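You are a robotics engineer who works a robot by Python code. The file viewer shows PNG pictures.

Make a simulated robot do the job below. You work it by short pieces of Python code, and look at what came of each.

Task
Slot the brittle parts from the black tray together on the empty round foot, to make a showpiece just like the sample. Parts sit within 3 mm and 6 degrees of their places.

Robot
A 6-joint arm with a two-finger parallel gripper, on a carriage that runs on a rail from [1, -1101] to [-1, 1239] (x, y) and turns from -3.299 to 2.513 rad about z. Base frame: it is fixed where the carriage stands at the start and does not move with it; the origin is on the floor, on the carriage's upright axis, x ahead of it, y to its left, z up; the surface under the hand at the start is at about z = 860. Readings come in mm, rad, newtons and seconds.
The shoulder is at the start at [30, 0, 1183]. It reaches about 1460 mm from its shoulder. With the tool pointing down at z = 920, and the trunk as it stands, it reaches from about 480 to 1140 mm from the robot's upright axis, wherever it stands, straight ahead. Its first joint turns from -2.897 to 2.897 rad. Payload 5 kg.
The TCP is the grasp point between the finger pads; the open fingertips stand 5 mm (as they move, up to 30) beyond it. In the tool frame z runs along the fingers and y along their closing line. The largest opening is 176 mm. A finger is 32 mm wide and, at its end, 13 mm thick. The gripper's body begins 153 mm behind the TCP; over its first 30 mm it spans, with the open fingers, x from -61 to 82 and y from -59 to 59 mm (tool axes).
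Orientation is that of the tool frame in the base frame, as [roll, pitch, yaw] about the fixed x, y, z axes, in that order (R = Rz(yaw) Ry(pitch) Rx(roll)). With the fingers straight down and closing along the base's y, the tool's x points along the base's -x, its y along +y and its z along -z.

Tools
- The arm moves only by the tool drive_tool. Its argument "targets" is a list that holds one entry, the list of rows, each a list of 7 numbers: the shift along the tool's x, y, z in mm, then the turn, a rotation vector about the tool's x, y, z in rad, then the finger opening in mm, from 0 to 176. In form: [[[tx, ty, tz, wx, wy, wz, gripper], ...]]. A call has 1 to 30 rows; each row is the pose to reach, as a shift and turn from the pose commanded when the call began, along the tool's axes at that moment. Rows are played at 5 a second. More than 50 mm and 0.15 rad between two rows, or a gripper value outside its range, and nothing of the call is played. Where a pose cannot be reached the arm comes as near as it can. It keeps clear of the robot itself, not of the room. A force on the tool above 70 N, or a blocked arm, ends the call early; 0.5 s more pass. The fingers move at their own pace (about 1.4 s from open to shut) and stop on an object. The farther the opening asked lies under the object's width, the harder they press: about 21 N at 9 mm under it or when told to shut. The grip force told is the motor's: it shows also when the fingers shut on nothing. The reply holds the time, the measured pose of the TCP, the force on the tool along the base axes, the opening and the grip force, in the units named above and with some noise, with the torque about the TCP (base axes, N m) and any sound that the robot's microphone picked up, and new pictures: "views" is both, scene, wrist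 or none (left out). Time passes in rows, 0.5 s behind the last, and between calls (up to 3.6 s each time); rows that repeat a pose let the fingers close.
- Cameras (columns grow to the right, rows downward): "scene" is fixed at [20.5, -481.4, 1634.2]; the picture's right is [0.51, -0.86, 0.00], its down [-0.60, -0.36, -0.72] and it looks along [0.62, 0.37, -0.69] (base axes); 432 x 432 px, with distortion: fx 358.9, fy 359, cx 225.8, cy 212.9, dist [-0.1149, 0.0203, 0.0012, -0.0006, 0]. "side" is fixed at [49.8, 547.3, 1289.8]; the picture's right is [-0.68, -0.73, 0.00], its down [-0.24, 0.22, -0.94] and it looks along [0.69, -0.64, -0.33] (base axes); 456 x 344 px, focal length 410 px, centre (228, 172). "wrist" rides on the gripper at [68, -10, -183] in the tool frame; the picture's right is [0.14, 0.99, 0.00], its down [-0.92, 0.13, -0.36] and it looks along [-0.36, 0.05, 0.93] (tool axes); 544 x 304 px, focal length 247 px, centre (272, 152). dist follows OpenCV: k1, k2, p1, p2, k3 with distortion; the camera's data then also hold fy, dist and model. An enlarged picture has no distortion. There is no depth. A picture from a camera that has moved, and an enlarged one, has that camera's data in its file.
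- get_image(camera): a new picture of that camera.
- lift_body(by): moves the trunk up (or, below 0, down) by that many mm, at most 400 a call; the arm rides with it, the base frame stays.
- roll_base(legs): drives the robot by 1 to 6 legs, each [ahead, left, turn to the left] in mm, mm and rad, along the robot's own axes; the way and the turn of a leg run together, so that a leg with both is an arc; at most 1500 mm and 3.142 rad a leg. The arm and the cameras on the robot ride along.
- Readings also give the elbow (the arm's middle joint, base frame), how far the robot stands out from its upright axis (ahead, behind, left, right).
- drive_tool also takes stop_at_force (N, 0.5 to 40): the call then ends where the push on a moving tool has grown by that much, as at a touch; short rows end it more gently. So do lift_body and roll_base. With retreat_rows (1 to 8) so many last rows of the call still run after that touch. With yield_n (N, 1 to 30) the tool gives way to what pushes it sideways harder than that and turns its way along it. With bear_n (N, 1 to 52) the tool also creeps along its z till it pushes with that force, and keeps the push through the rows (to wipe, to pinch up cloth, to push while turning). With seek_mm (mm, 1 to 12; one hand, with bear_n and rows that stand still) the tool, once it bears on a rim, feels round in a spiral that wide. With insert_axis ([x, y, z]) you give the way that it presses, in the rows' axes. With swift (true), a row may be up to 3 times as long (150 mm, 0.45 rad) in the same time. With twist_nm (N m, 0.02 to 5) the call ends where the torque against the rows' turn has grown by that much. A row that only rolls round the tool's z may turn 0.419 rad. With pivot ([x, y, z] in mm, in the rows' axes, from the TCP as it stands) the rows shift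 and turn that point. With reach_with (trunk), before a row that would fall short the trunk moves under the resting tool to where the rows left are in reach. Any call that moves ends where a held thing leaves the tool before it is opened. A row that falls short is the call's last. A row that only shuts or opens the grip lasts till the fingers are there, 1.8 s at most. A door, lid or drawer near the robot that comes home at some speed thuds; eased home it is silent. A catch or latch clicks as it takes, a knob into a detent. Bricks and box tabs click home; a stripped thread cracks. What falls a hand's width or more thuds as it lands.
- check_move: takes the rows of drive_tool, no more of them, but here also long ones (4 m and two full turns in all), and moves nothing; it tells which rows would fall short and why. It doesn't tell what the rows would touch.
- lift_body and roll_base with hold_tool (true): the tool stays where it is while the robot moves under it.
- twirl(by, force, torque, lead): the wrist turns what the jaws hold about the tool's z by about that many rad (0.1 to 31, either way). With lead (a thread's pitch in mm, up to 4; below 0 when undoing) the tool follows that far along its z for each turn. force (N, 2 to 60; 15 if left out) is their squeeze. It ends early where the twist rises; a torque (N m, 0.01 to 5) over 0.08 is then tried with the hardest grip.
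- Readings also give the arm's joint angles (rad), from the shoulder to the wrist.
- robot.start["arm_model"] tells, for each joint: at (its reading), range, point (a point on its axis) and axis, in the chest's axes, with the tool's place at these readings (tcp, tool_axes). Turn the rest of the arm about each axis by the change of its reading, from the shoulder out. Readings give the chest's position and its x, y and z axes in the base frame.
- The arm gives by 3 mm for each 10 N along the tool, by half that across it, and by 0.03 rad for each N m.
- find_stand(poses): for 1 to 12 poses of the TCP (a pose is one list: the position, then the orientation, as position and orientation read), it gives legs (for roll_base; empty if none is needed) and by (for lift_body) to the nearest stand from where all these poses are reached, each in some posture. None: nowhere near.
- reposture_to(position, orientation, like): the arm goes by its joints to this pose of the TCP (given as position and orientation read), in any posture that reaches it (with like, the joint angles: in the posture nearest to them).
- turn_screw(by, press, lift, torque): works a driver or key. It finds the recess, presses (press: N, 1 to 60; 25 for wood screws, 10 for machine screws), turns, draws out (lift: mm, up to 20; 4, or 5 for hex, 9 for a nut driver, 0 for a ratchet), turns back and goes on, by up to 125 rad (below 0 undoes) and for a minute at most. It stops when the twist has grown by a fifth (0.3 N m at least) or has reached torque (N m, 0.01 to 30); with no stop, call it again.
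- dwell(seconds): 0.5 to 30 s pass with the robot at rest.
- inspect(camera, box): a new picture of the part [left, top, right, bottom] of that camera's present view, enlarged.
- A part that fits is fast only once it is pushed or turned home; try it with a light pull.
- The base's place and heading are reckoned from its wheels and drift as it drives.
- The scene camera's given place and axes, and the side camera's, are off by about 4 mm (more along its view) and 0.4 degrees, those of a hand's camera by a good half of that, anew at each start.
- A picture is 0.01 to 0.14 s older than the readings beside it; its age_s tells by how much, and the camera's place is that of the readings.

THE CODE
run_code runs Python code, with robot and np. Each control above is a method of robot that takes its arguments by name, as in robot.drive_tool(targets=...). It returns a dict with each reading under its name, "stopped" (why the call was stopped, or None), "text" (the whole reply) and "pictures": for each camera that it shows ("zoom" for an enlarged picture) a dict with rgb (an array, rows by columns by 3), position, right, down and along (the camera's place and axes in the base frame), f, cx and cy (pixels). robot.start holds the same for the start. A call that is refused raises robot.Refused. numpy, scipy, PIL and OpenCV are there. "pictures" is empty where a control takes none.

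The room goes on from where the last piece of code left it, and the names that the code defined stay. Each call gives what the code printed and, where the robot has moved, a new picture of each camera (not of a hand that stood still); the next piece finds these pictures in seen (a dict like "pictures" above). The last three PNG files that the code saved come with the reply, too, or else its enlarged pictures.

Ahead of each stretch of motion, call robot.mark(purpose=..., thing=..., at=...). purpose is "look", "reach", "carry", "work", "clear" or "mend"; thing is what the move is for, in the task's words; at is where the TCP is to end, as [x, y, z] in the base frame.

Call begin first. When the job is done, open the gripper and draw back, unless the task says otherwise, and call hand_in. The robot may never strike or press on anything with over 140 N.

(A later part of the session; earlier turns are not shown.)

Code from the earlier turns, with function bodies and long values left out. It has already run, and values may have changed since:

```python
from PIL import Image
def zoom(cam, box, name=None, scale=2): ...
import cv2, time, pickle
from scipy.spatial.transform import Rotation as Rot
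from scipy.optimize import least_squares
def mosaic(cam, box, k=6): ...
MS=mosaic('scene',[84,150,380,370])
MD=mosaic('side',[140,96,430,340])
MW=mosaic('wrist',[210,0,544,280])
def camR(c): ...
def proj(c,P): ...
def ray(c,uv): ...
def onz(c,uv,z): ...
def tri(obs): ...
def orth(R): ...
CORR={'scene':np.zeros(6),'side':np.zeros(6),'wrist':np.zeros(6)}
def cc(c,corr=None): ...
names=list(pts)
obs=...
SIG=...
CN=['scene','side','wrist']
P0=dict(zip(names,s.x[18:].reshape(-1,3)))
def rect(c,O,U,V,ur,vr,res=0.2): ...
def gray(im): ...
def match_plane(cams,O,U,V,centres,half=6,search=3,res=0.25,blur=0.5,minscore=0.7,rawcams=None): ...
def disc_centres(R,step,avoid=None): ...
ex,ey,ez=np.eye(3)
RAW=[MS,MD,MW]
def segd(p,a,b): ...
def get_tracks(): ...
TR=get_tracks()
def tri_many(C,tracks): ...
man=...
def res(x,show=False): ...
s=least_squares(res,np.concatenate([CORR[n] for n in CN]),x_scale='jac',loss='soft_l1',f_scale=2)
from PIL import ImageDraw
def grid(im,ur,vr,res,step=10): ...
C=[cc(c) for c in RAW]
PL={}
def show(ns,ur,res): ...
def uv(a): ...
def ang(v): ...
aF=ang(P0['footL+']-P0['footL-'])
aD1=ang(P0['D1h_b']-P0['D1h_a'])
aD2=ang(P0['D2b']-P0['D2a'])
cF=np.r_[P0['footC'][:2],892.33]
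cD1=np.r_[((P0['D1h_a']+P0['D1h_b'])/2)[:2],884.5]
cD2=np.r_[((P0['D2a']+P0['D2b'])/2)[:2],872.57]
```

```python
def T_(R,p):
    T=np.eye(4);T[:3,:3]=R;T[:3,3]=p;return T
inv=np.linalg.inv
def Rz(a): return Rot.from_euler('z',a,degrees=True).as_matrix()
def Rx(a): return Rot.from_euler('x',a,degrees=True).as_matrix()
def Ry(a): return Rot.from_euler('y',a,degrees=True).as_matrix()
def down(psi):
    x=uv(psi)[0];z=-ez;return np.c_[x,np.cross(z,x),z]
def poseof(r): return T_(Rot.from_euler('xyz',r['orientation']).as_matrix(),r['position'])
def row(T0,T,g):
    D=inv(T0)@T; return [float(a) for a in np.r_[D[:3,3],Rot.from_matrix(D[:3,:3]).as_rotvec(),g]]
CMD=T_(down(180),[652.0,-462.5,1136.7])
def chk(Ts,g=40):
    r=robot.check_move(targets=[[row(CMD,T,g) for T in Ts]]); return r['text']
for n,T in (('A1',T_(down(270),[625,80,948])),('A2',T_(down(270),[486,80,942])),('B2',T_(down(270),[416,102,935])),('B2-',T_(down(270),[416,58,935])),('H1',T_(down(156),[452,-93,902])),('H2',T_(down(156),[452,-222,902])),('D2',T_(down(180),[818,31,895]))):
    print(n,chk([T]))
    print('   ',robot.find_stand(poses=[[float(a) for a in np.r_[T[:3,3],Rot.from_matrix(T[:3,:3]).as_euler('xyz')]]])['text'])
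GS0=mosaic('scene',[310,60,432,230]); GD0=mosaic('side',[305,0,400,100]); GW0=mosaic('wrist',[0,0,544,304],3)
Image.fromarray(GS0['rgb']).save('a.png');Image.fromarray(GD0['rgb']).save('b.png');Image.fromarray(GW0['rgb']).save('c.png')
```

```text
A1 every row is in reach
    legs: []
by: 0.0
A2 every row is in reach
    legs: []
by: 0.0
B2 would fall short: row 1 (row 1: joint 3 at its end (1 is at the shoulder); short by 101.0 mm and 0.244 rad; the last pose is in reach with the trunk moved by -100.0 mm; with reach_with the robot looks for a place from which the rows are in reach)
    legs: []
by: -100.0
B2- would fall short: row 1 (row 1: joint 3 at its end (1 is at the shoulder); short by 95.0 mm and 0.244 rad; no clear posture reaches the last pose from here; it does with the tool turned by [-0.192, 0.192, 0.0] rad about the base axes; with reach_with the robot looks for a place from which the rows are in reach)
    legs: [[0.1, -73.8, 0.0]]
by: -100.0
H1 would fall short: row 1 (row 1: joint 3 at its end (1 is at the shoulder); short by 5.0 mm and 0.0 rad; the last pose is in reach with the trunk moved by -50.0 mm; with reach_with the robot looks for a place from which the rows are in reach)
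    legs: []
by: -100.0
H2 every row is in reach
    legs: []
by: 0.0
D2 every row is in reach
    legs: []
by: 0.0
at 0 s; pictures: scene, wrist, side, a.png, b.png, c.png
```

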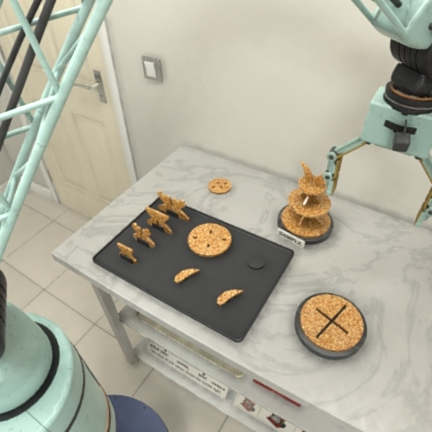

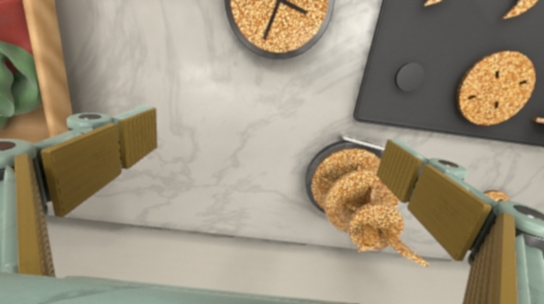

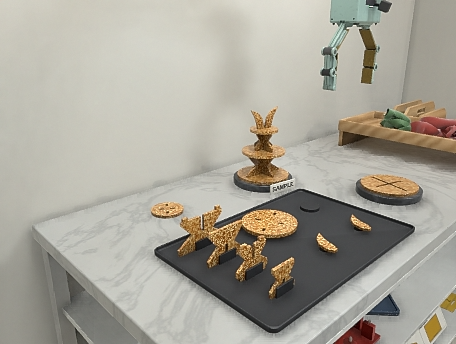

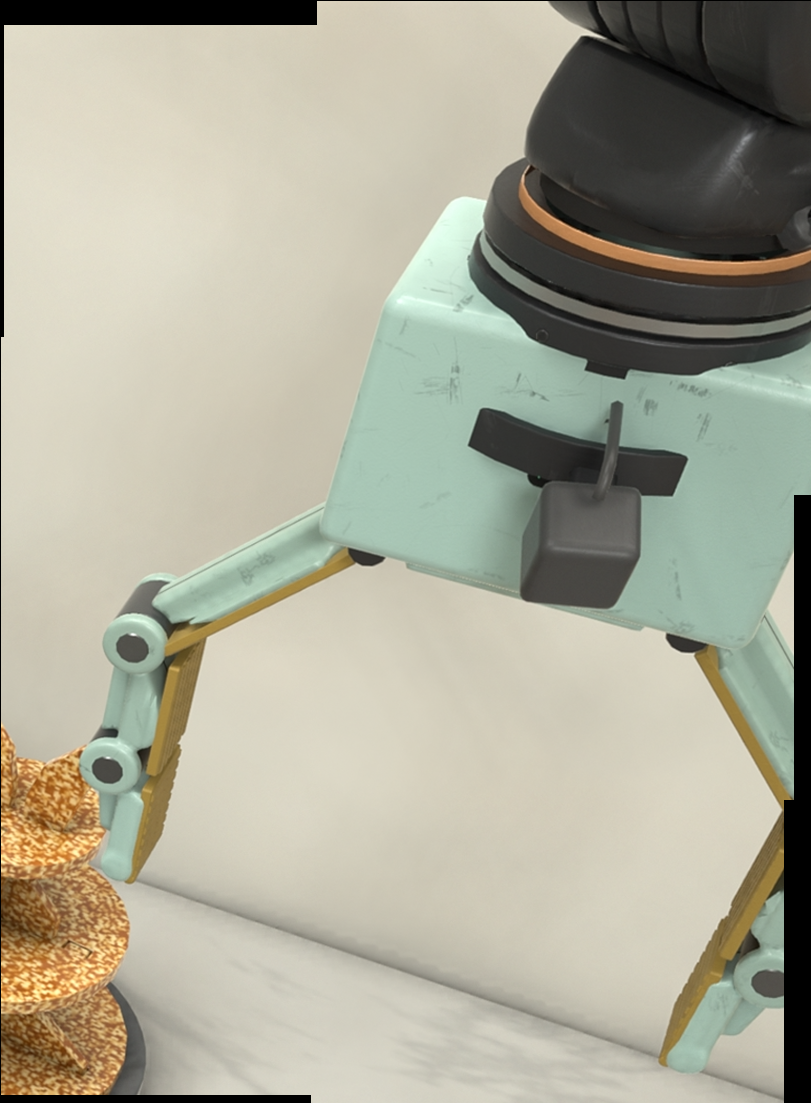

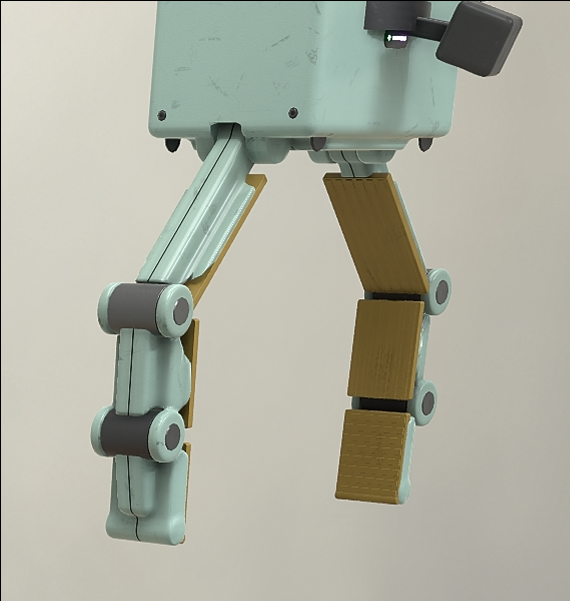

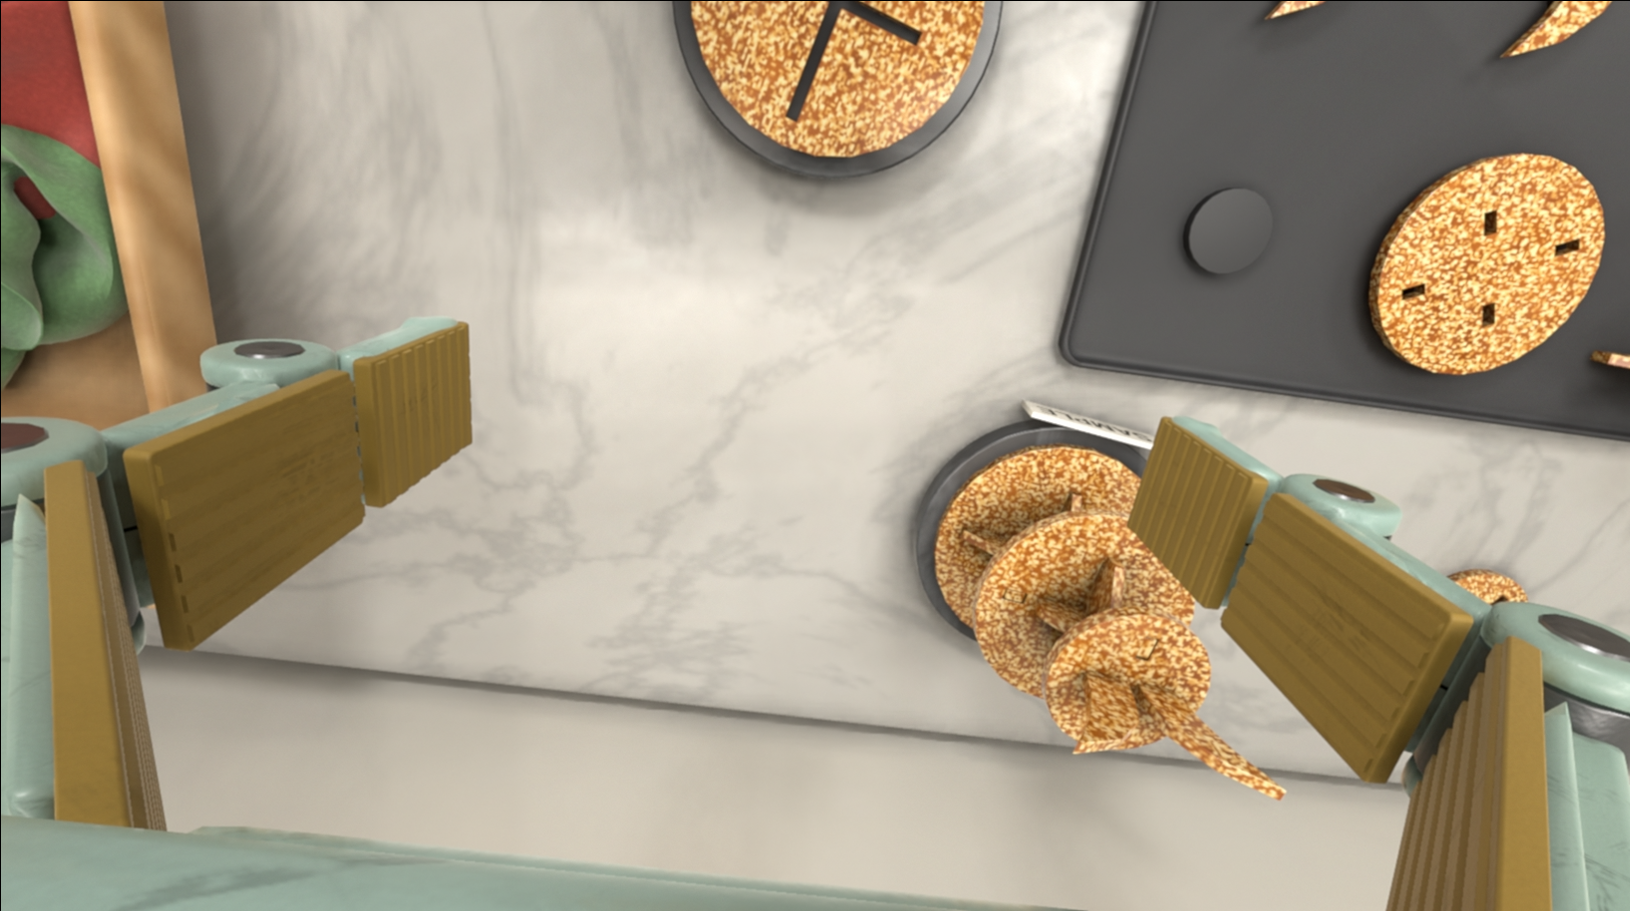

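```python
from scipy.ndimage import map_coordinates
def sym(h): h=np.array(h,float); return np.vstack([h,h[::-1]*[-1,1]])
def rectp(cx,cy,w,h): return np.array([[cx-w/2,cy-h/2],[cx-w/2,cy+h/2],[cx+w/2,cy+h/2],[cx+w/2,cy-h/2]])
def ngon(R): a=np.radians(np.arange(24)*15); return R*np.c_[np.cos(a),np.sin(a)]
def toptab(c,H,t=7.5): return [(c+6,H),(c+6,H+t-1),(c+5,H+t),(c-5,H+t),(c-6,H+t-1),(c-6,H)]
def shape(n,q):
    if n=='A1':
        b,w,t,H,c=q; return [sym([(b-1,0),(b,1),(b,12),(w,H/2),(t,H-7.5),(t,H)]+toptab(c,H)+[(5.5,H),(3.5,H-2.5),(3.5,H/2-.5)])]
    if n in('B1','B2'):
        b,w,t,H=q; return [sym([(3.5,H/2+.5),(3.5,2.5),(5.5,0),(b-1,0),(b,1),(b,12),(w,H/2),(t,H-7.5),(t,H)])]
    if n=='A2':
        b,w,t,H,c,d=q; return [sym([(d-6,0),(d-6,-6.5),(d-5,-7.5),(d+5,-7.5),(d+6,-6.5),(d+6,0),(b,0),(b,12),(w,H/2),(t,H-7.5),(t,H)]+toptab(c,H)+[(5.5,H),(3.5,H-2.5),(3.5,H/2-.5)])]
    if n in('D1','D2'):
        R,a,b,l,w=q; return [ngon(R),rectp(a,0,l,w),rectp(-a,0,l,w),rectp(0,b,w,l),rectp(0,-b,w,l)]
    if n=='F':
        R,a,b,w=q; return [ngon(R),np.array([(a,-w),(a,w),(w,w),(w,b),(-w,b),(-w,w),(-a,w),(-a,-w),(-w,-w),(-w,-b),(w,-b),(w,-w)])[::-1]]
    if n in('H1','H2'):
        return [np.array([(-10,0),(-6,0),(-6,-6.5),(-5,-7.5),(5,-7.5),(6,-6.5),(6,0),(10,0)]+[tuple(a) for a in np.reshape(q,(-1,2))])]
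RP=np.c_[-ey,ez,-ex]; RH=np.c_[-ey,ex,ez]
hq=[14,18,20.2,35,33.5,55.7,9.7,46,-5.3,30,-10.2,10]
PARTS={'A1':dict(T=T_(RP,[625.27,80.1,869]),q=[59.3,25.7,51.5,69.3,42],th=6),
'B1':dict(T=T_(RP,[555.51,80.0,869]),q=[44.8,19.8,41.7,69.3],th=6),
'A2':dict(T=T_(RP,[485.74,79.95,876.5]),q=[37.6,17,31.7,53.3,21.8,26.8],th=6),
'B2':dict(T=T_(RP,[416.0,79.8,869]),q=[29.7,13.4,25.8,53.3],th=6),
'D1':dict(T=T_(Rz(aD1),cD1-4*ez),q=[61.7,42,27,12.8,6.8],th=8),
'D2':dict(T=T_(Rz(aD2+.8),cD2-4*ez),q=[39.7,22,13.5,12.8,6.8],th=8),
'F':dict(T=T_(Rz(aF),cF-4*ez+Rz(aF)@[-.4,1,0]),q=[74,60.2,45.3,3.4],th=8),
'H1':dict(T=T_(RH,[425.3,-84.8,879.4]),q=hq,th=6),'H2':dict(T=T_(RH,[425.3,-214.4,879.4]),q=hq,th=6)}
def xf(T,P): return np.array(P,float)@T[:3,:3].T+T[:3,3]
def edges3(n,q,th):
    E=[]
    for li,L in enumerate(shape(n,q)):
        for i in range(len(L)):
            a,b=L[i],L[(i+1)%len(L)]
            E+=[(np.r_[a,th/2],np.r_[b,th/2],li,1),(np.r_[a,-th/2],np.r_[b,-th/2],li,-1),(np.r_[a,-th/2],np.r_[a,th/2],li,0)]
    return E
def pmask(c,n,p,m=None):
    if m is None: m=np.zeros(c['rgb'].shape[:2],np.uint8)
    Ls=shape(n,p['q']);th=p['th']
    if ((xf(p['T'],np.c_[Ls[0],np.zeros(len(Ls[0]))])-c['position'])@c['along']).min()<20: return m
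    f=lambda L,z:np.round((proj(c,xf(p['T'],np.c_[L,np.full(len(L),z)]))-.5)*16).astype(np.int32)
    for z in(th/2,-th/2): cv2.fillPoly(m,[f(L,z) for L in Ls],1,shift=4)
    for L in Ls:
        a,b=f(L,th/2),f(L,-th/2)
        for i in range(len(L)): cv2.fillConvexPoly(m,np.array([a[i-1],a[i],b[i],b[i-1]]),1,shift=4)
    return m
def samp(img,uv,order=1): return map_coordinates(img,[uv[...,1]-.5,uv[...,0]-.5],order=order,mode='constant',cval=0)
def edge_obs(c,n,p,others=(),rng=7,step=1.0,holes=True,sil=True):
    m=pmask(c,n,p); mo=np.zeros_like(m)
    for o in others: pmask(c,o,PARTS[o],mo)
    I=c['rgb'].astype(np.float32); O=I[...,0]-I[...,2]; Rr=I[...,0]; out=[]
    s=np.arange(-rng-4,rng+4.01,.25)
    for ei,(a,b,li,side) in enumerate(edges3(n,p['q'],p['th'])):
        L=np.linalg.norm(b-a)
        if L<3 or (li>0 and (side!=1 or not holes)) or (li==0 and not sil): continue
        ts=np.arange(1.2,L-1.19,step)/L; U=proj(c,xf(p['T'],a+ts[:,None]*(b-a))); d=np.diff(proj(c,xf(p['T'],[a,b])),axis=0)[0]
        if np.linalg.norm(d)<5: continue
        nn=np.array([d[1],-d[0]])/np.linalg.norm(d)
        for t,u in zip(ts,U):
            if li==0:
                i1,i2=samp(m,np.array([u+2.5*nn,u-2.5*nn]),0)
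                if i1==i2: continue
                N=nn if i2 else -nn
                if samp(m,u+np.array([4,6,8])[:,None]*N,0).any() or samp(mo,u+np.array([-3,0,3,6,9])[:,None]*N,0).any(): continue
                pr=samp(O,u+s[:,None]*N)
            else:
                e=(b-a)/L; w=proj(c,xf(p['T'],a+t*(b-a)+np.array([e[1],-e[0],0])))[0]-u; N=nn*np.sign(nn@w)
                if samp(mo,u+np.array([-6,-3,0,3,6])[:,None]*N,0).any(): continue
                pr=samp(Rr,u+s[:,None]*N)
            if samp(Rr,u+s[[0,-1],None]*N).min()<1: continue
            g=pr[:-12]-pr[12:]; sc=s[6:-6]
            lo=pr[np.clip(np.arange(len(g))+6+13,0,len(pr)-1)]
            ok=(np.abs(sc)<=rng)&(lo<(28 if li==0 else 125)); g2=np.where(ok,g,-1); k=np.argmax(g2)
            if g2[k]<(20 if li==0 else 50): continue
            k+=6; hi=pr[k-10:k-6].mean(); lo=pr[k+7:k+11].mean(); h=(hi+lo)/2
            seg=pr[k-6:k+7]; j=np.where((seg[:-1]>=h)&(seg[1:]<h))[0]
            if len(j)!=1: continue
            j=j[0]; s0=s[k-6+j]+.25*(seg[j]-h)/(seg[j]-seg[j+1])
            out.append((ei,t,*(u+s0*N),*N,li))
    return np.array(out).reshape(-1,7)
def edge_res(c,n,T,q,th,ob):
    if len(ob)==0: return np.zeros(0)
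    E=edges3(n,q,th); A=np.array([e[0] for e in E]);B=np.array([e[1] for e in E]); i=ob[:,0].astype(int)
    U=proj(c,xf(T,A[i]+ob[:,1:2]*(B[i]-A[i]))); return ((U-ob[:,2:4])*ob[:,4:6]).sum(1)
def dT(x): return T_(Rot.from_rotvec(x[3:6]).as_matrix(),x[:3])
def fit_shape(n,Cs,fitq=True):
    p=PARTS[n]
    for it in range(3):
        ob=[edge_obs(c,n,p,[o for o in PARTS if o!=n],rng=5 if it==0 else 2.5) for c in Cs]
        def un(x): 
            th=p['th']+x[3]*fitq; return p['T']@dT([x[0],x[1],-(th-p['th'])/2,0,0,x[2]/50]),np.array(p['q'])+x[4:]*fitq,th
        f=lambda x:np.concatenate([edge_res(c,n,*un(x),o) for c,o in zip(Cs,ob)]+[x*.3])
        s=least_squares(f,np.zeros(4+len(p['q'])),loss='soft_l1',f_scale=.5)
        p['T'],p['q'],p['th']=un(s.x)
    print(n,p['T'][:3,3],Rot.from_matrix(p['T'][:3,:3]).as_euler('xyz',True),p['q'],round(p['th'],2),[len(o) for o in ob],round(s.fun.std(),2))
for n in PARTS: fit_shape(n,C if n in('F','D1') else C[:2])
```

```text
A1 [625.09  79.9  868.86] [ 90.    -0.07 -90.  ] [59.86 25.72 51.79 69.37 41.83] 5.64 [373, 352] 0.62
B1 [555.34  79.74 868.87] [ 90.     0.05 -90.  ] [45.06 19.64 41.99 69.46] 5.66 [318, 223] 0.68
A2 [485.68  79.93 876.26] [ 90.     0.05 -90.  ] [37.47 16.8  31.94 53.37 22.03 26.78] 5.89 [238, 216] 0.68
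B2 [415.91  79.71 868.82] [ 90.    -0.23 -90.  ] [30.04 13.74 25.82 53.47] 5.82 [177, 182] 0.84
D1 [585.64 -79.58 880.6 ] [  0.     0.   -64.92] [61.77 41.9  26.9  13.08  6.71] 7.8 [539, 449, 510] 0.6
D2 [818.9   30.61 868.72] [  0.     0.   -32.38] [39.76 21.89 13.4  13.02  6.62] 7.69 [384, 350] 0.63
F [ 504.91 -469.9   888.54] [  0.     0.   -15.73] [73.74 60.32 45.33  3.41] 7.59 [885, 842, 538] 0.5
H1 [425.31 -84.76 879.52] [  0.     0.   -90.43] [ 13.44  17.58  20.91  36.7   33.11  55.81   9.62  45.71  -5.06  30.03 -10.06  11.54] 5.76 [162, 164] 0.58
H2 [ 425.52 -214.52  879.5 ] [  0.     0.   -90.27] [ 13.54  17.63  21.1   36.85  33.23  55.63  10.02  46.01  -5.05  30.13 -10.08  12.18] 5.8 [156, 165] 0.83
at 0 s; pictures: none, as the robot has not moved
```

```python
for n,p in PARTS.items():
    th=8 if n in('F','D1','D2') else 6
    p['T']=p['T']@dT([0,0,-(th-p['th'])/2,0,0,0]); p['th']=th
    if n in('A1','B1','A2','B2'): p['T'][:3,:3]=Rz(.12)@RP
    if n[0]=='H': p['T'][:3,:3]=Rz(0)@RH
Rup=np.c_[ex,ez,-ey]
H1_,H2_=69.5,53.5
# places relative to the foot frame (mid thickness of the slotted disc)
ASM={'A1':T_(Rup,[0,0,-4]),'B1':T_(Rz(90)@Rup,[0,0,-4]),'D1':T_(np.eye(3),[0,0,H1_]),'A2':T_(Rz(90)@Rup,[0,0,H1_+4]),'B2':T_(Rup,[0,0,H1_+4]),
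'D2':T_(Rz(90),[0,0,H1_+8+H2_]),'H1':T_(Rup,[13.5,0,H1_+12+H2_]),'H2':T_(Rz(180)@Rup,[-13.5,0,H1_+12+H2_]),'F':np.eye(4)}
def overlay(c,items,centre=None,half=100,size=800,col=(0,255,255)):
    u=proj(c,centre)[0]; d=(np.array(centre)-c['position'])@c['along']; h=half*c['f']/d; s=size/2/h
    M=np.array([[s,0,(0.5-u[0])*s+size/2-.5],[0,s,(0.5-u[1])*s+size/2-.5]])
    im=cv2.warpAffine(c['rgb'],M,(size,size),flags=cv2.INTER_CUBIC)
    for n,T in items:
        p=PARTS[n]; sd=np.sign((c['position']-T[:3,3])@T[:3,2])
        for a,b,li,side in edges3(n,p['q'],p['th']):
            if side!=sd: continue
            q=((proj(c,xf(T,[a,b]))-u)*s+size/2-.5)*16
            cv2.line(im,tuple(int(v) for v in q[0]),tuple(int(v) for v in q[1]),col,1,cv2.LINE_AA,4)
    return im
sp={'base':((1371,428),(738,472)),'tipN':((1340,77),(666,87))}
def rs(x):
    T=T_(Rz(x[3]),x[:3]); r=[]
    for c,n,P,u in((C[0],'H1',(33.2,55.8,0),(1340,77)),(C[1],'H1',(33.2,55.8,0),(666,87)),(C[1],'H2',(33.2,55.8,0),(825,65)),(C[2],'H1',(33.2,55.8,0),np.array((916,1112))/.6998),(C[2],'H2',(33.2,55.8,0),np.array((624,1048))/.6998)):
        r.append(proj(c,xf(T@ASM[n],P))[0]-u)
    return np.concatenate(r)
s=least_squares(rs,[800,-285,888,80]); print(s.x,s.fun); TS=T_(Rz(s.x[3]),s.x[:3])
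Image.fromarray(np.hstack([overlay(c,[(n,TS@ASM[n]) for n in ASM],TS[:3,3]+[0,0,85],115,800) for c in C[:2]])).save('a.png')
```

```text
[ 795.63 -287.97  889.14   82.75] [-1.3   1.84  1.98  0.19 -0.42 -0.81 -1.86  0.55  1.89  0.72]
at 0 s; pictures: a.png
```

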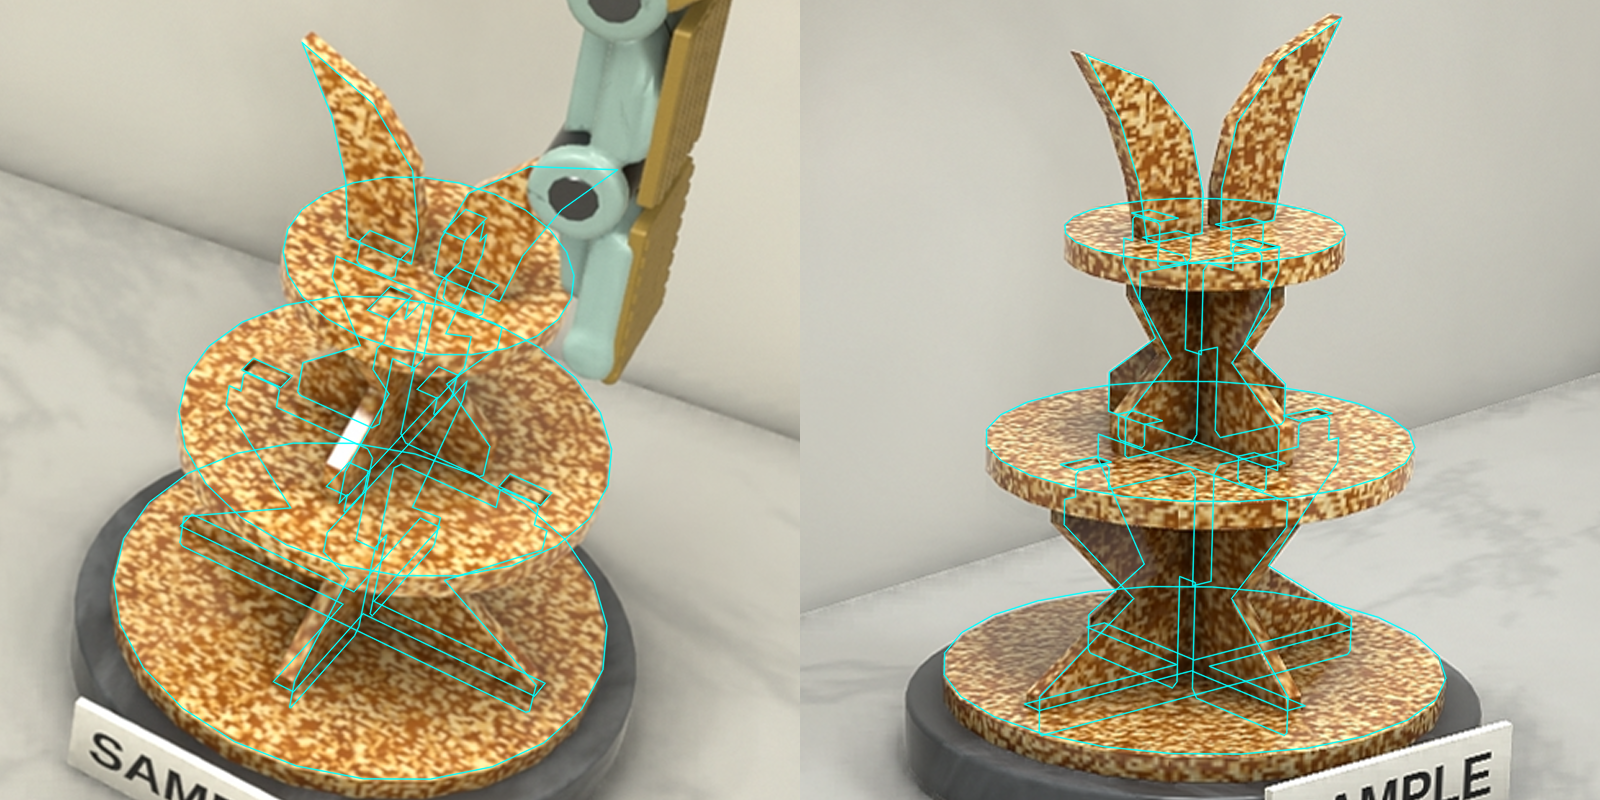

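```python
LOG=[]; GAP=176.
def sm(t): t=np.clip(t,0,1); return t*t*(3-2*t)
def rep(r):
    print({k:r[k] for k in('clock','position','orientation','force','ft_torque','finger_gap','grasp_force','stopped')}, [l for l in r['text'].split('\n') if 'sound' in l.lower() or 'hear' in l.lower() or 'short' in l.lower()])
def play(Ts,gs=None,quiet=False,**kw):
    global CMD,GAP,LAST
    if gs is None: gs=GAP
    gs=np.broadcast_to(gs,len(Ts))
    for i in range(0,len(Ts),30):
        rows=[row(CMD,T,g) for T,g in zip(Ts[i:i+30],gs[i:i+30])]
        r=robot.drive_tool(targets=[rows],**kw); LAST=r
        GAP=rows[-1][6]
        if r['stopped']:
            CMD=poseof(r); LOG.append((None,r)); print(r['text']); return r
        CMD=Ts[i:i+30][-1].copy(); LOG.append((CMD.copy(),r))
    if not quiet:
        rep(r); E=poseof(r); print('  err',E[:3,3]-CMD[:3,3],np.degrees(Rot.from_matrix(E[:3,:3]@CMD[:3,:3].T).as_rotvec()))
    return r
def path(T1,via=(),g=None,rot=(0,1),gr=(0,1),v=42,w=0.125,rad=60,T0=None,acc=14):
    T0=CMD if T0 is None else T0
    W=[T0[:3,3]]+[np.array(a,float) for a in via]+[T1[:3,3]]; P=[W[0]]
    for i in range(1,len(W)-1):
        a,b=W[i-1]-W[i],W[i+1]-W[i]; la,lb=np.linalg.norm(a),np.linalg.norm(b)
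        A=W[i]+a/la*min(rad,la/2);B=W[i]+b/lb*min(rad,lb/2)
        P+=[(1-t)**2*A+2*t*(1-t)*W[i]+t*t*B for t in np.linspace(0,1,20)]
    P=np.array(P+[W[-1]]); L=np.r_[0,np.cumsum(np.linalg.norm(np.diff(P,axis=0),axis=1)+1e-6)]
    rv=Rot.from_matrix(T1[:3,:3]@T0[:3,:3].T).as_rotvec()
    u=np.linspace(0,1,600); fr=sm((u-rot[0])/(rot[1]-rot[0]))
    ds=np.maximum(np.diff(u)*L[-1],np.diff(fr)*np.linalg.norm(rv)*v/w); S=np.r_[0,np.cumsum(ds)]; Sm=(S[1:]+S[:-1])/2
    vel=np.minimum(v,np.sqrt(2*acc*np.minimum(Sm,S[-1]-Sm))); t=np.r_[0,np.cumsum(ds/vel)]
    n=max(1,int(np.ceil(t[-1]))); us=np.interp(np.arange(1,n+1)/n*t[-1],t,u)
    Ts=[T_(Rot.from_rotvec(rv*sm((a-rot[0])/(rot[1]-rot[0]))).as_matrix()@T0[:3,:3],[np.interp(a*L[-1],L,P[:,k]) for k in range(3)]) for a in us]
    Ts[-1]=T1.copy()
    gs=np.full(n,GAP) if g is None else GAP+(g-GAP)*np.clip((us-gr[0])/(gr[1]-gr[0]),0,1)
    return Ts,gs
robot.mark(purpose='reach',thing='big plate with tabs',at=[625,80,1136])
Ts,gs=path(T_(down(270),[625.3,80,1136.7]),g=26,gr=(0,.7)); print(len(Ts),robot.check_move(targets=[[row(CMD,T,g) for T,g in zip(Ts,gs)]])['text'])
r=play(Ts,gs); print(r['text'])
```

```text
18 every row is in reach
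{'clock': 4.1, 'position': [626.0, 79.4, 1138.0], 'orientation': [-3.141, -0.006, -1.571], 'force': [0.4, -1.3, -0.1], 'ft_torque': [0.05, 0.05, 0.0], 'finger_gap': 25.6, 'grasp_force': 0.1, 'stopped': None} []
  err [ 0.7 -0.6  1.3] [-0.34 -0.03 -0.01]
clock: 4.1
position: [626.0, 79.4, 1138.0]
orientation: [-3.141, -0.006, -1.571]
force: [0.4, -1.3, -0.1]
ft_torque: [0.05, 0.05, 0.0]
finger_gap: 25.6
grasp_force: 0.1
joint angles: [-0.134, 0.323, 0.0, 2.07, -0.009, 0.749, -1.431]
elbow: [274.8, 35.3, 1783.0]
joints allow a turn about the tool's z of: [4.363, -1.571]
trunk travel left (down, up): [-150.0, 200.0]
robot x, y, heading: [1.5, -3.0, 0.001]
stands out: [689.0, 247.0, 1470.0, 1331.0]
chest position: [0.5, -0.4, 1183.4]
chest axes: [[1.0, -0.0001, 0.0], [0.0001, 1.0, 0.0001], [0.0, -0.0001, 1.0]]
at 4 s; pictures: scene, wrist, side
```

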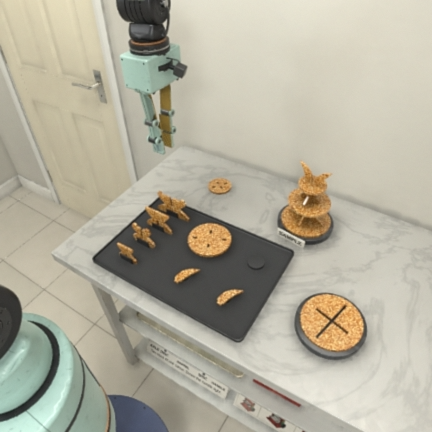

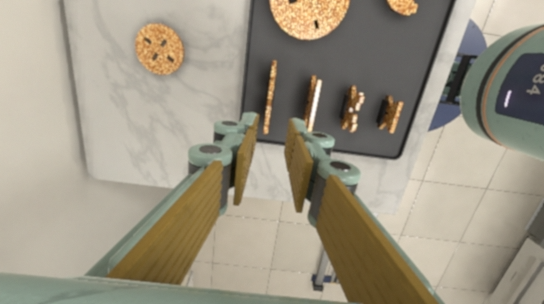

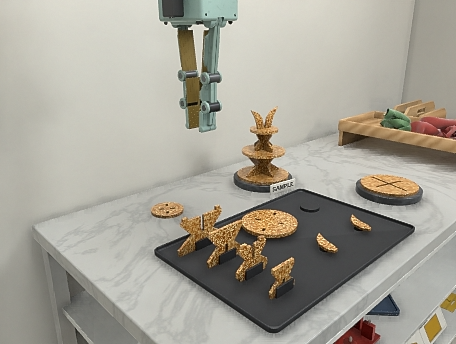

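```python
def camT(c): return T_(orth(camR(c)).T,c['position'])
w0=robot.start['pictures']['wrist']; print((inv(poseof(robot.start))@camT(w0))[:3,3],w0['position'],MW['position'])
for i in range(3):
    w=robot.get_image(camera='wrist')['pictures']['wrist']; print(w['position'],w['along'],(inv(poseof(LAST))@camT(w))[:3,3])
print(robot.get_image(camera='wrist').keys())
MW1=mosaic('wrist',[128,0,425,215]); GS1=mosaic('scene',[115,35,195,160]); GD1=mosaic('side',[155,0,245,140])
Image.fromarray(MW1['rgb']).save('a.png');Image.fromarray(GS1['rgb']).resize((GS1['rgb'].shape[1]*3//2,GS1['rgb'].shape[0]*3//2)).save('b.png');Image.fromarray(GD1['rgb']).resize((GD1['rgb'].shape[1]*3//2,GD1['rgb'].shape[0]*3//2)).save('c.png')
```

```text
[  68.29   -9.02 -183.09] [ 583.7 -471.1 1319.6] [ 583.7 -471.1 1319.6]
[ 636.1   11.5 1319.3] [-0.05  0.35 -0.93] [  68.98  -10.22 -180.88]
[ 636.1   11.5 1319.3] [-0.05  0.35 -0.93] [  68.98  -10.22 -180.88]
[ 636.1   11.5 1319.3] [-0.05  0.35 -0.93] [  68.98  -10.22 -180.88]
dict_keys(['stopped', 'text', 'taken', 'pictures'])
at 4 s; pictures: a.png, b.png, c.png
```

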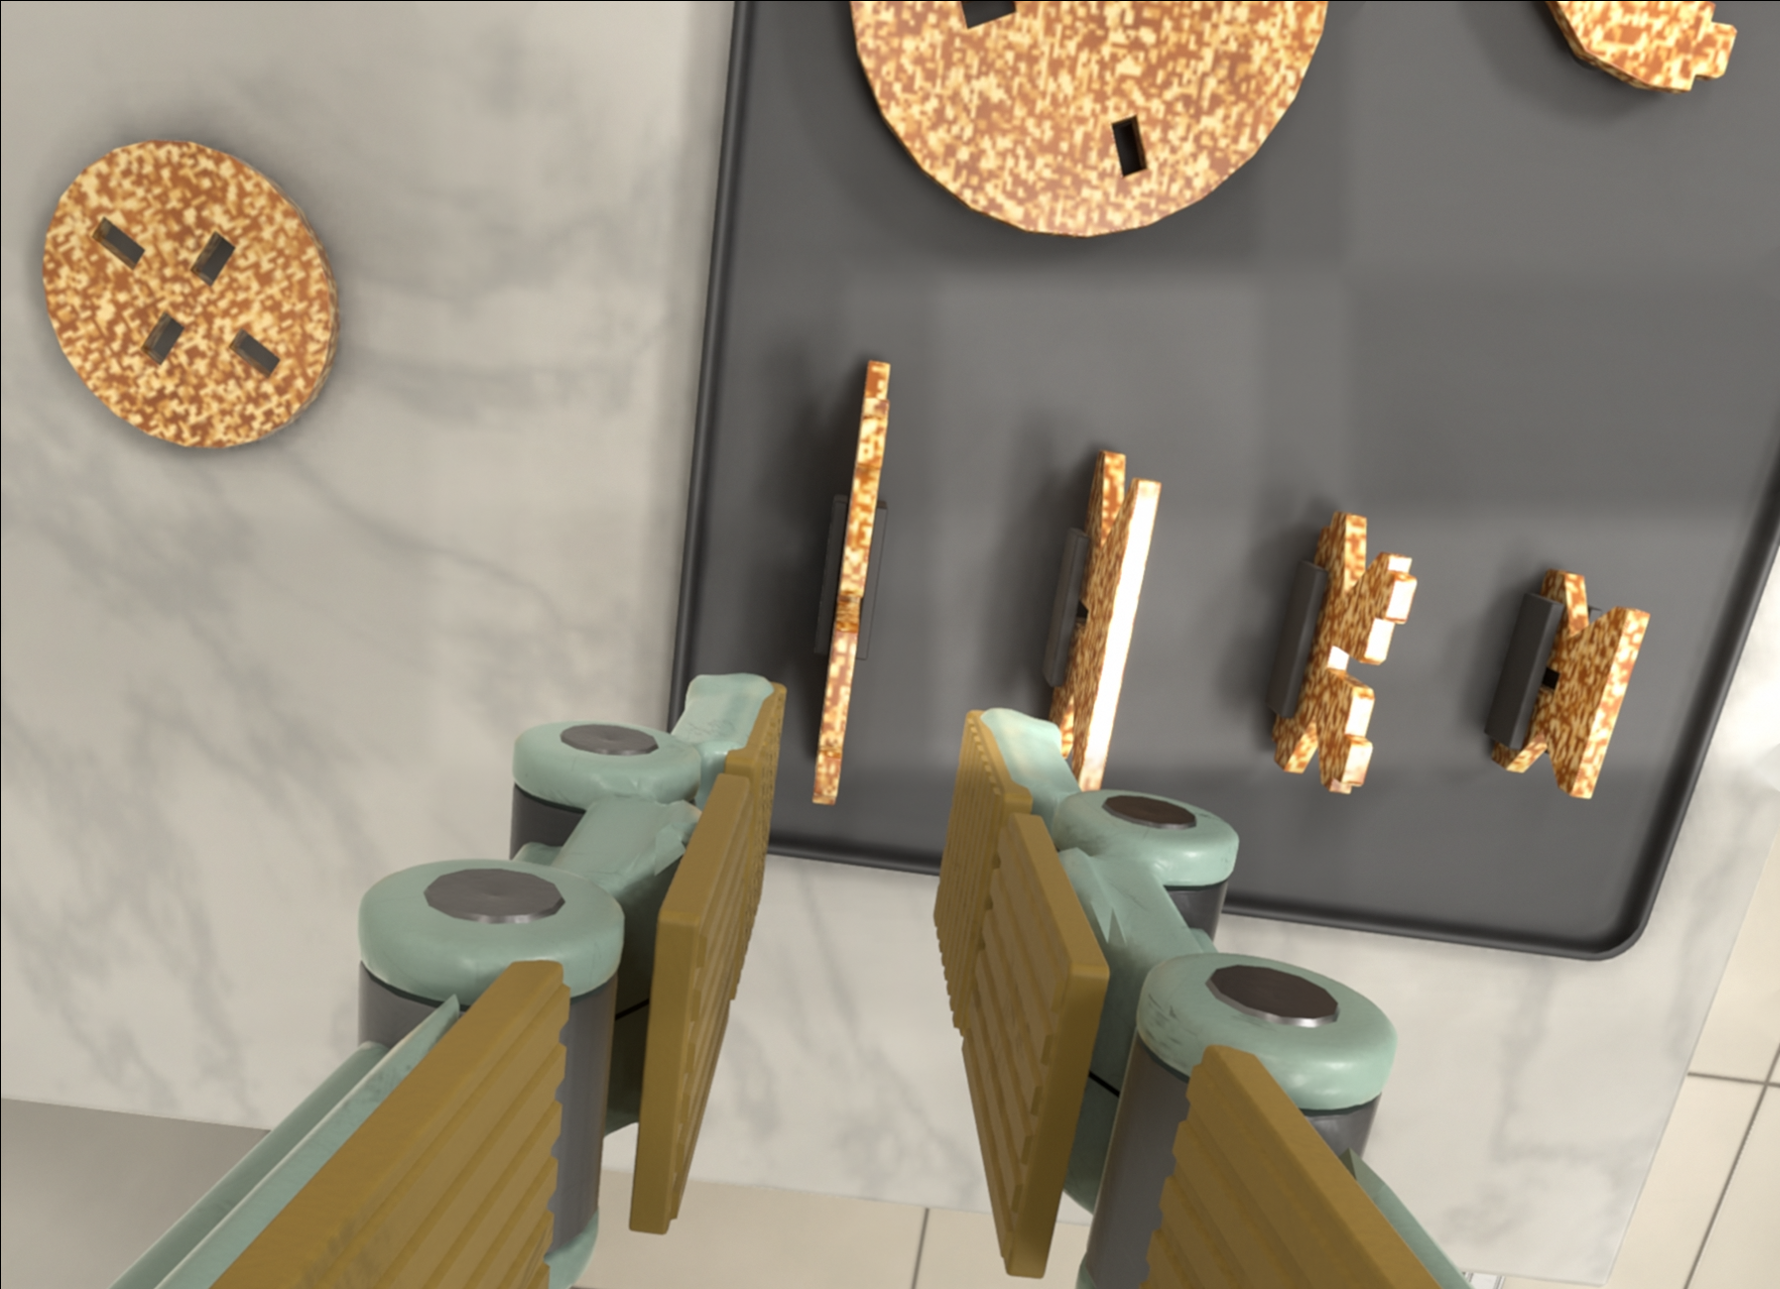

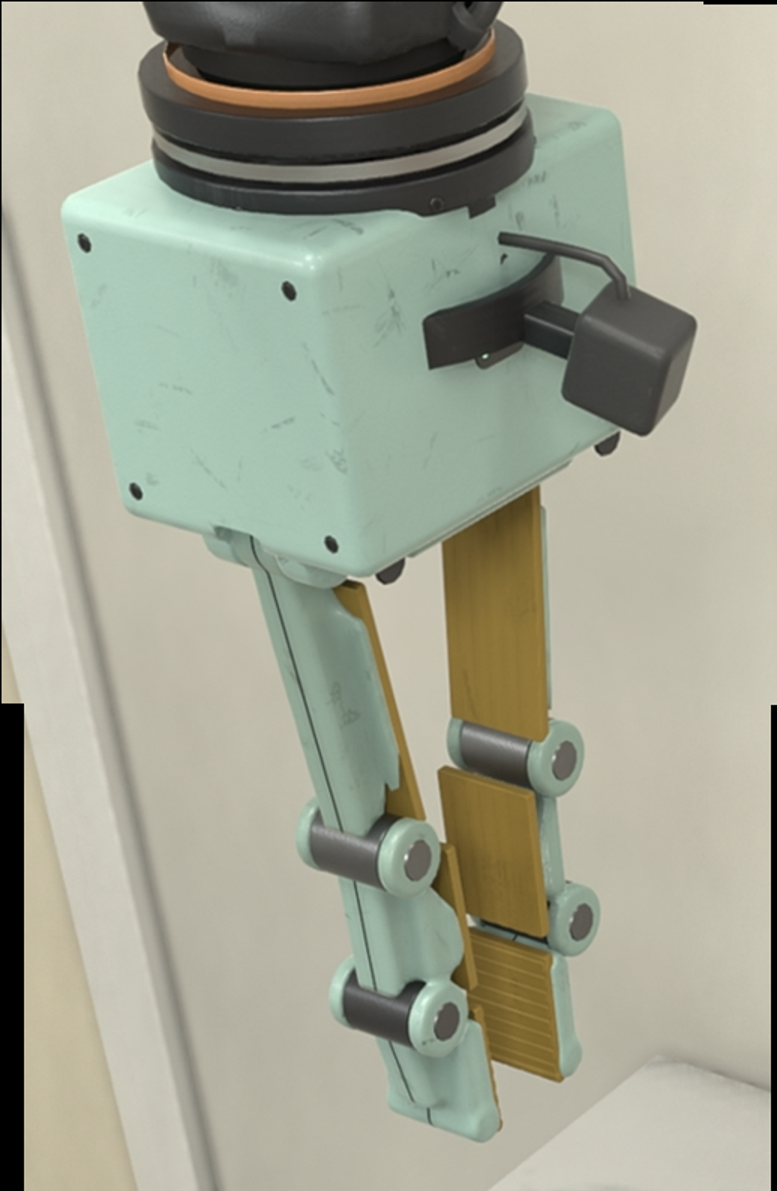

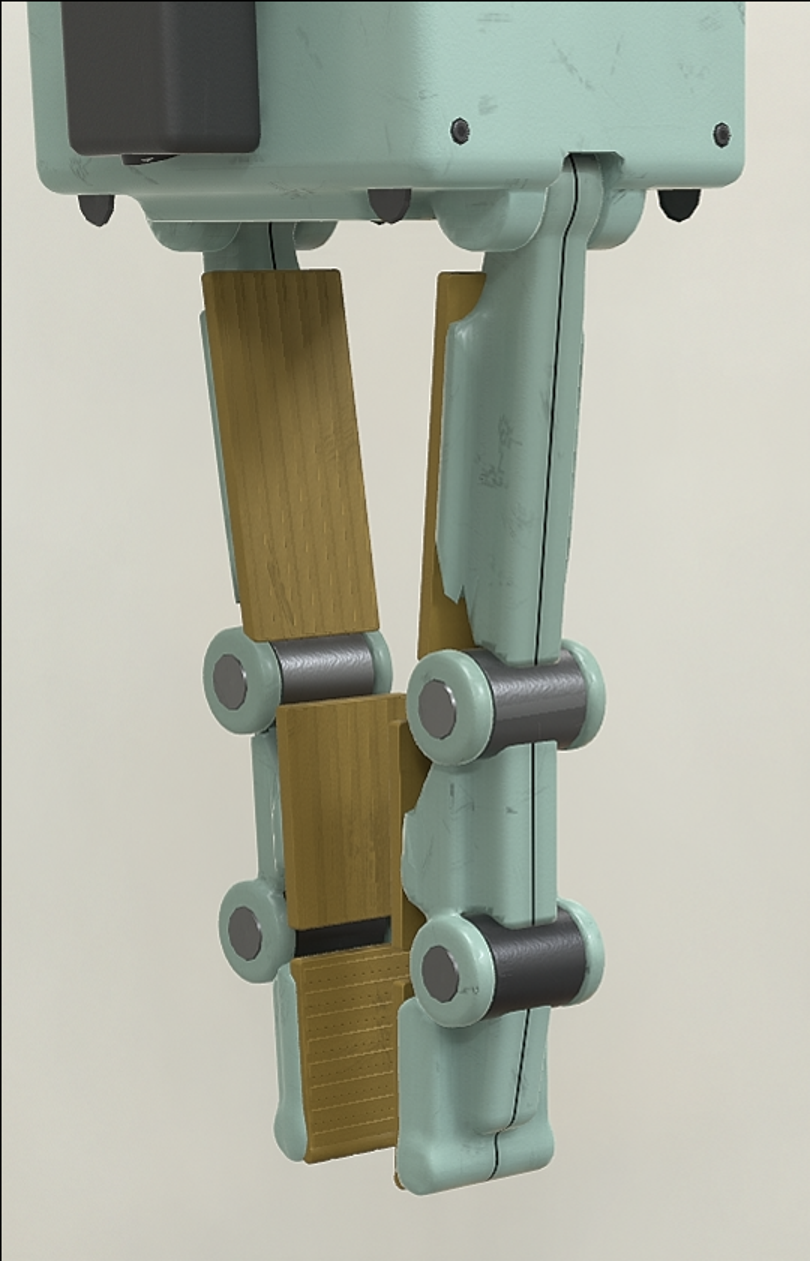

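```python
RES=0.2
def face_rect(c,n,T,side=1,pad=8):
    p=PARTS[n]; L=shape(n,p['q'])[0]; ur=(np.floor(L[:,0].min())-pad,np.ceil(L[:,0].max())+pad); vr=(np.floor(L[:,1].min())-pad,np.ceil(L[:,1].max())+pad)
    return rect(c,xf(T,[0,0,side*p['th']/2]),T[:3,0],T[:3,1],(ur[0],ur[1]-1e-6),(vr[0]+1e-6,vr[1]),RES),ur,vr
def make_tpl(c,n,T,side=1,ok=lambda u,v:True,half=4,step=6):
    p=PARTS[n]; im,ur,vr=face_rect(c,n,T,side); m=np.zeros(im.shape[:2],np.uint8)
    cv2.fillPoly(m,[np.round(np.c_[(L[:,0]-ur[0])/RES,(vr[1]-L[:,1])/RES]).astype(np.int32) for L in shape(n,p['q'])],1)
    k=2*int((half+.8)/RES)+1; m=cv2.erode(m,np.ones((k,k),np.uint8)); st=int(step/RES)
    cs=[(i,j) for i in range(0,m.shape[0],st) for j in range(0,m.shape[1],st) if m[i,j] and ok(ur[0]+j*RES,vr[1]-i*RES)]
    p.setdefault('tpl',{})[side]=dict(g=gray(im),cs=cs,half=half,im=im)
def peak(R):
    _,mx,_,(a,b)=cv2.minMaxLoc(R)
    if a in(0,R.shape[1]-1) or b in(0,R.shape[0]-1): return None
    gx=(R[b,a+1]-R[b,a-1])/2; gy=(R[b+1,a]-R[b-1,a])/2; h=(R[b+1,a+1]+R[b-1,a-1]-R[b+1,a-1]-R[b-1,a+1])/4
    try: d=-np.linalg.solve([[R[b,a+1]+R[b,a-1]-2*mx,h],[h,R[b+1,a]+R[b-1,a]-2*mx]],[gx,gy])
    except Exception: return None
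    return None if np.abs(d).max()>1.5 else (a+d[0],b+d[1],mx)
def track(c,n,T,search=3.5,minscore=.8,blur=.5):
    p=PARTS[n]; v=c['position']-T[:3,3]; cs=v@T[:3,2]/np.linalg.norm(v); side=int(np.sign(cs))
    if side not in p['tpl'] or abs(cs)<.1: return np.zeros((0,6))
    t=p['tpl'][side]; im,ur,vr=face_rect(c,n,T,side); g=gray(im)
    G0=cv2.GaussianBlur(t['g'],(0,0),blur/RES);G=cv2.GaussianBlur(g,(0,0),blur/RES); h=int(t['half']/RES); sr=int(search/RES); out=[]
    for i,j in t['cs']:
        if min(i,j)-h-sr<0: continue
        S=G[i-h-sr:i+h+sr,j-h-sr:j+h+sr]
        if g[i-h:i+h,j-h:j+h].min()<2 or S.std()<2: continue
        k=peak(cv2.matchTemplate(S,G0[i-h:i+h,j-h:j+h],cv2.TM_CCOEFF_NORMED))
        if k is None or k[2]<minscore: continue
        P=np.array([ur[0]+j*RES,vr[1]-i*RES,side*p['th']/2])
        out.append(np.r_[P,proj(c,xf(T,P+[(k[0]-sr)*RES,-(k[1]-sr)*RES,0]))[0],k[2]])
    return np.array(out).reshape(-1,6)
for n in('A1','B1','B2'): make_tpl(C[0],n,PARTS[n]['T'],ok=lambda u,v:v>23 or abs(u)>33,step=4)
make_tpl(C[1],'A2',PARTS['A2']['T'],ok=lambda u,v:v>15.5,step=4); make_tpl(C[1],'B2',PARTS['B2']['T'],ok=lambda u,v:v>23,step=4)
for n in('F','D1','D2'): make_tpl(C[0],n,PARTS[n]['T'],half=5,step=8 if n!='D2' else 5)
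for n in('H1','H2'): make_tpl(C[0],n,PARTS[n]['T'],step=3)
def locate(craw,ns,show=True):
    craw['own']=np.zeros(6)
    for it in range(3):
        c=cc(craw); ob=[]
        for n in ns:
            o=track(c,n,PARTS[n]['T'],search=3.5 if it==0 else 1.2); ob.append(np.c_[xf(PARTS[n]['T'],o[:,:3]),o[:,3:]])
        cnt=[len(o) for o in ob]; ob=np.vstack(ob)
        def f(x):
            craw['own']=x; return np.r_[(proj(cc(craw),ob[:,:3])-ob[:,3:5]).ravel()/.2,x/np.r_[1,1,1,.004,.004,.004]]
        s=least_squares(f,craw['own'],loss='cauchy' if it else 'soft_l1',f_scale=2,x_scale='jac'); craw['own']=s.x
    if show: print(craw['cam'],'own',s.x[:3],np.degrees(s.x[3:]),cnt,'med px',round(np.median(np.abs(s.fun))*.2,3))
    return cc(craw)
W1=locate(MW1,['D1','D2','H1'])
for n in('A1','B1','A2','B2'):
    o=edge_obs(W1,n,PARTS[n]); e=edge_res(W1,n,PARTS[n]['T'],PARTS[n]['q'],6,o); print(n,len(o),np.median(e),np.linalg.lstsq(np.c_[o[:,4:6],np.ones(len(o))],e,rcond=None)[0])
Image.fromarray(np.hstack([face_rect(W1,'B2',PARTS['B2']['T'],-1)[0],PARTS['B2']['tpl'][1]['im']])).save('a.png')
# hand features, in the commanded tool frame
gs,gd=cc(GS1),cc(GD1)
for nm,a,b in(('screw -x',(136,491),(460,130.5)),('screw +x',(332,544),(722.5,133.5))):
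    P,e=tri([(gs,np.array(a)/1.5),(gd,np.array(b)/1.5)]); print(nm,xf(inv(CMD),P),e)
for nm,a,b in(('k1+y',(417.5,860),(1274,994)),('k2+y',(447,1021),(1150,810)),('k1-y',(564.5,760.5),(494,893)),('k2-y',(581,922.5),(609,738))):
    P,e=tri([(gs,np.array(a)/1.5),(W1,b)]); print(nm,xf(inv(CMD),P),e)
print(xf(inv(CMD),W1['position']))
```

```text
wrist own [0. 0. 0.] [0. 0. 0.] [0, 0, 0] med px 0.0
A1 1 8.31932985782625 [4.12 0.57 4.16]
B1 43 -1.1770376712083126 [ 4.66 -1.67  2.28]
A2 88 -5.2285254821181635 [ 2.7   2.61 -1.58]
B2 28 3.7617296241223714 [6.65 3.25 3.67]
screw -x [ -30.24   61.85 -171.11] [0.03 0.03]
screw +x [  31.82   61.78 -171.56] [0.03 0.03]
k1+y [ 19.12  32.48 -69.2 ] [2.88 2.88]
k2+y [ 19.91  31.07 -19.7 ] [3.04 3.04]
k1-y [ 19.4  -32.28 -69.83] [3.07 3.07]
k2-y [ 19.95 -30.69 -20.22] [3.17 3.17]
[  67.02  -10.26 -182.11]
at 4 s; pictures: a.png
```

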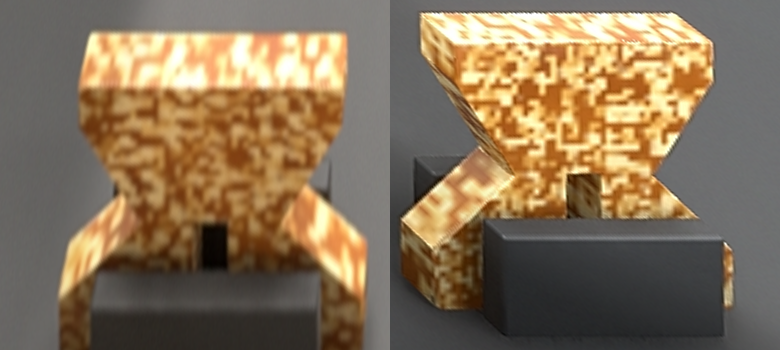

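```python
MW1['own']=np.zeros(6); MW['own']=np.zeros(6)
RAW=[MS,MD,MW,MW1]; C=[cc(c) for c in RAW]
for n in('D1','D2','H1'):
    o=track(C[3],n,PARTS[n]['T'],search=7.5); print(n,len(o),np.median(proj(C[3],xf(PARTS[n]['T'],o[:,:3]))-o[:,3:5],axis=0) if len(o) else None)
    if len(o):
        d=proj(C[3],xf(PARTS[n]['T'],o[:,:3]))-o[:,3:5]; o=o[np.linalg.norm(d-np.median(d,axis=0),axis=1)<5]
    TR[n+'w1']=[(None,[(0,proj(C[0],P)[0],1),(1,proj(C[1],P)[0],1),(3,u,1)]) for P,u in zip(xf(PARTS[n]['T'],o[:,:3]),o[:,3:5])]
Image.fromarray(overlay(C[3],[(n,PARTS[n]['T']) for n in PARTS if n!='F'],[620,30,880],250,1400)[300:1100]).save('a.png')
```

```text
D1 45 [14.57 19.61]
D2 55 [14.05 16.54]
H1 21 [13.24 20.69]
at 4 s; pictures: a.png
```

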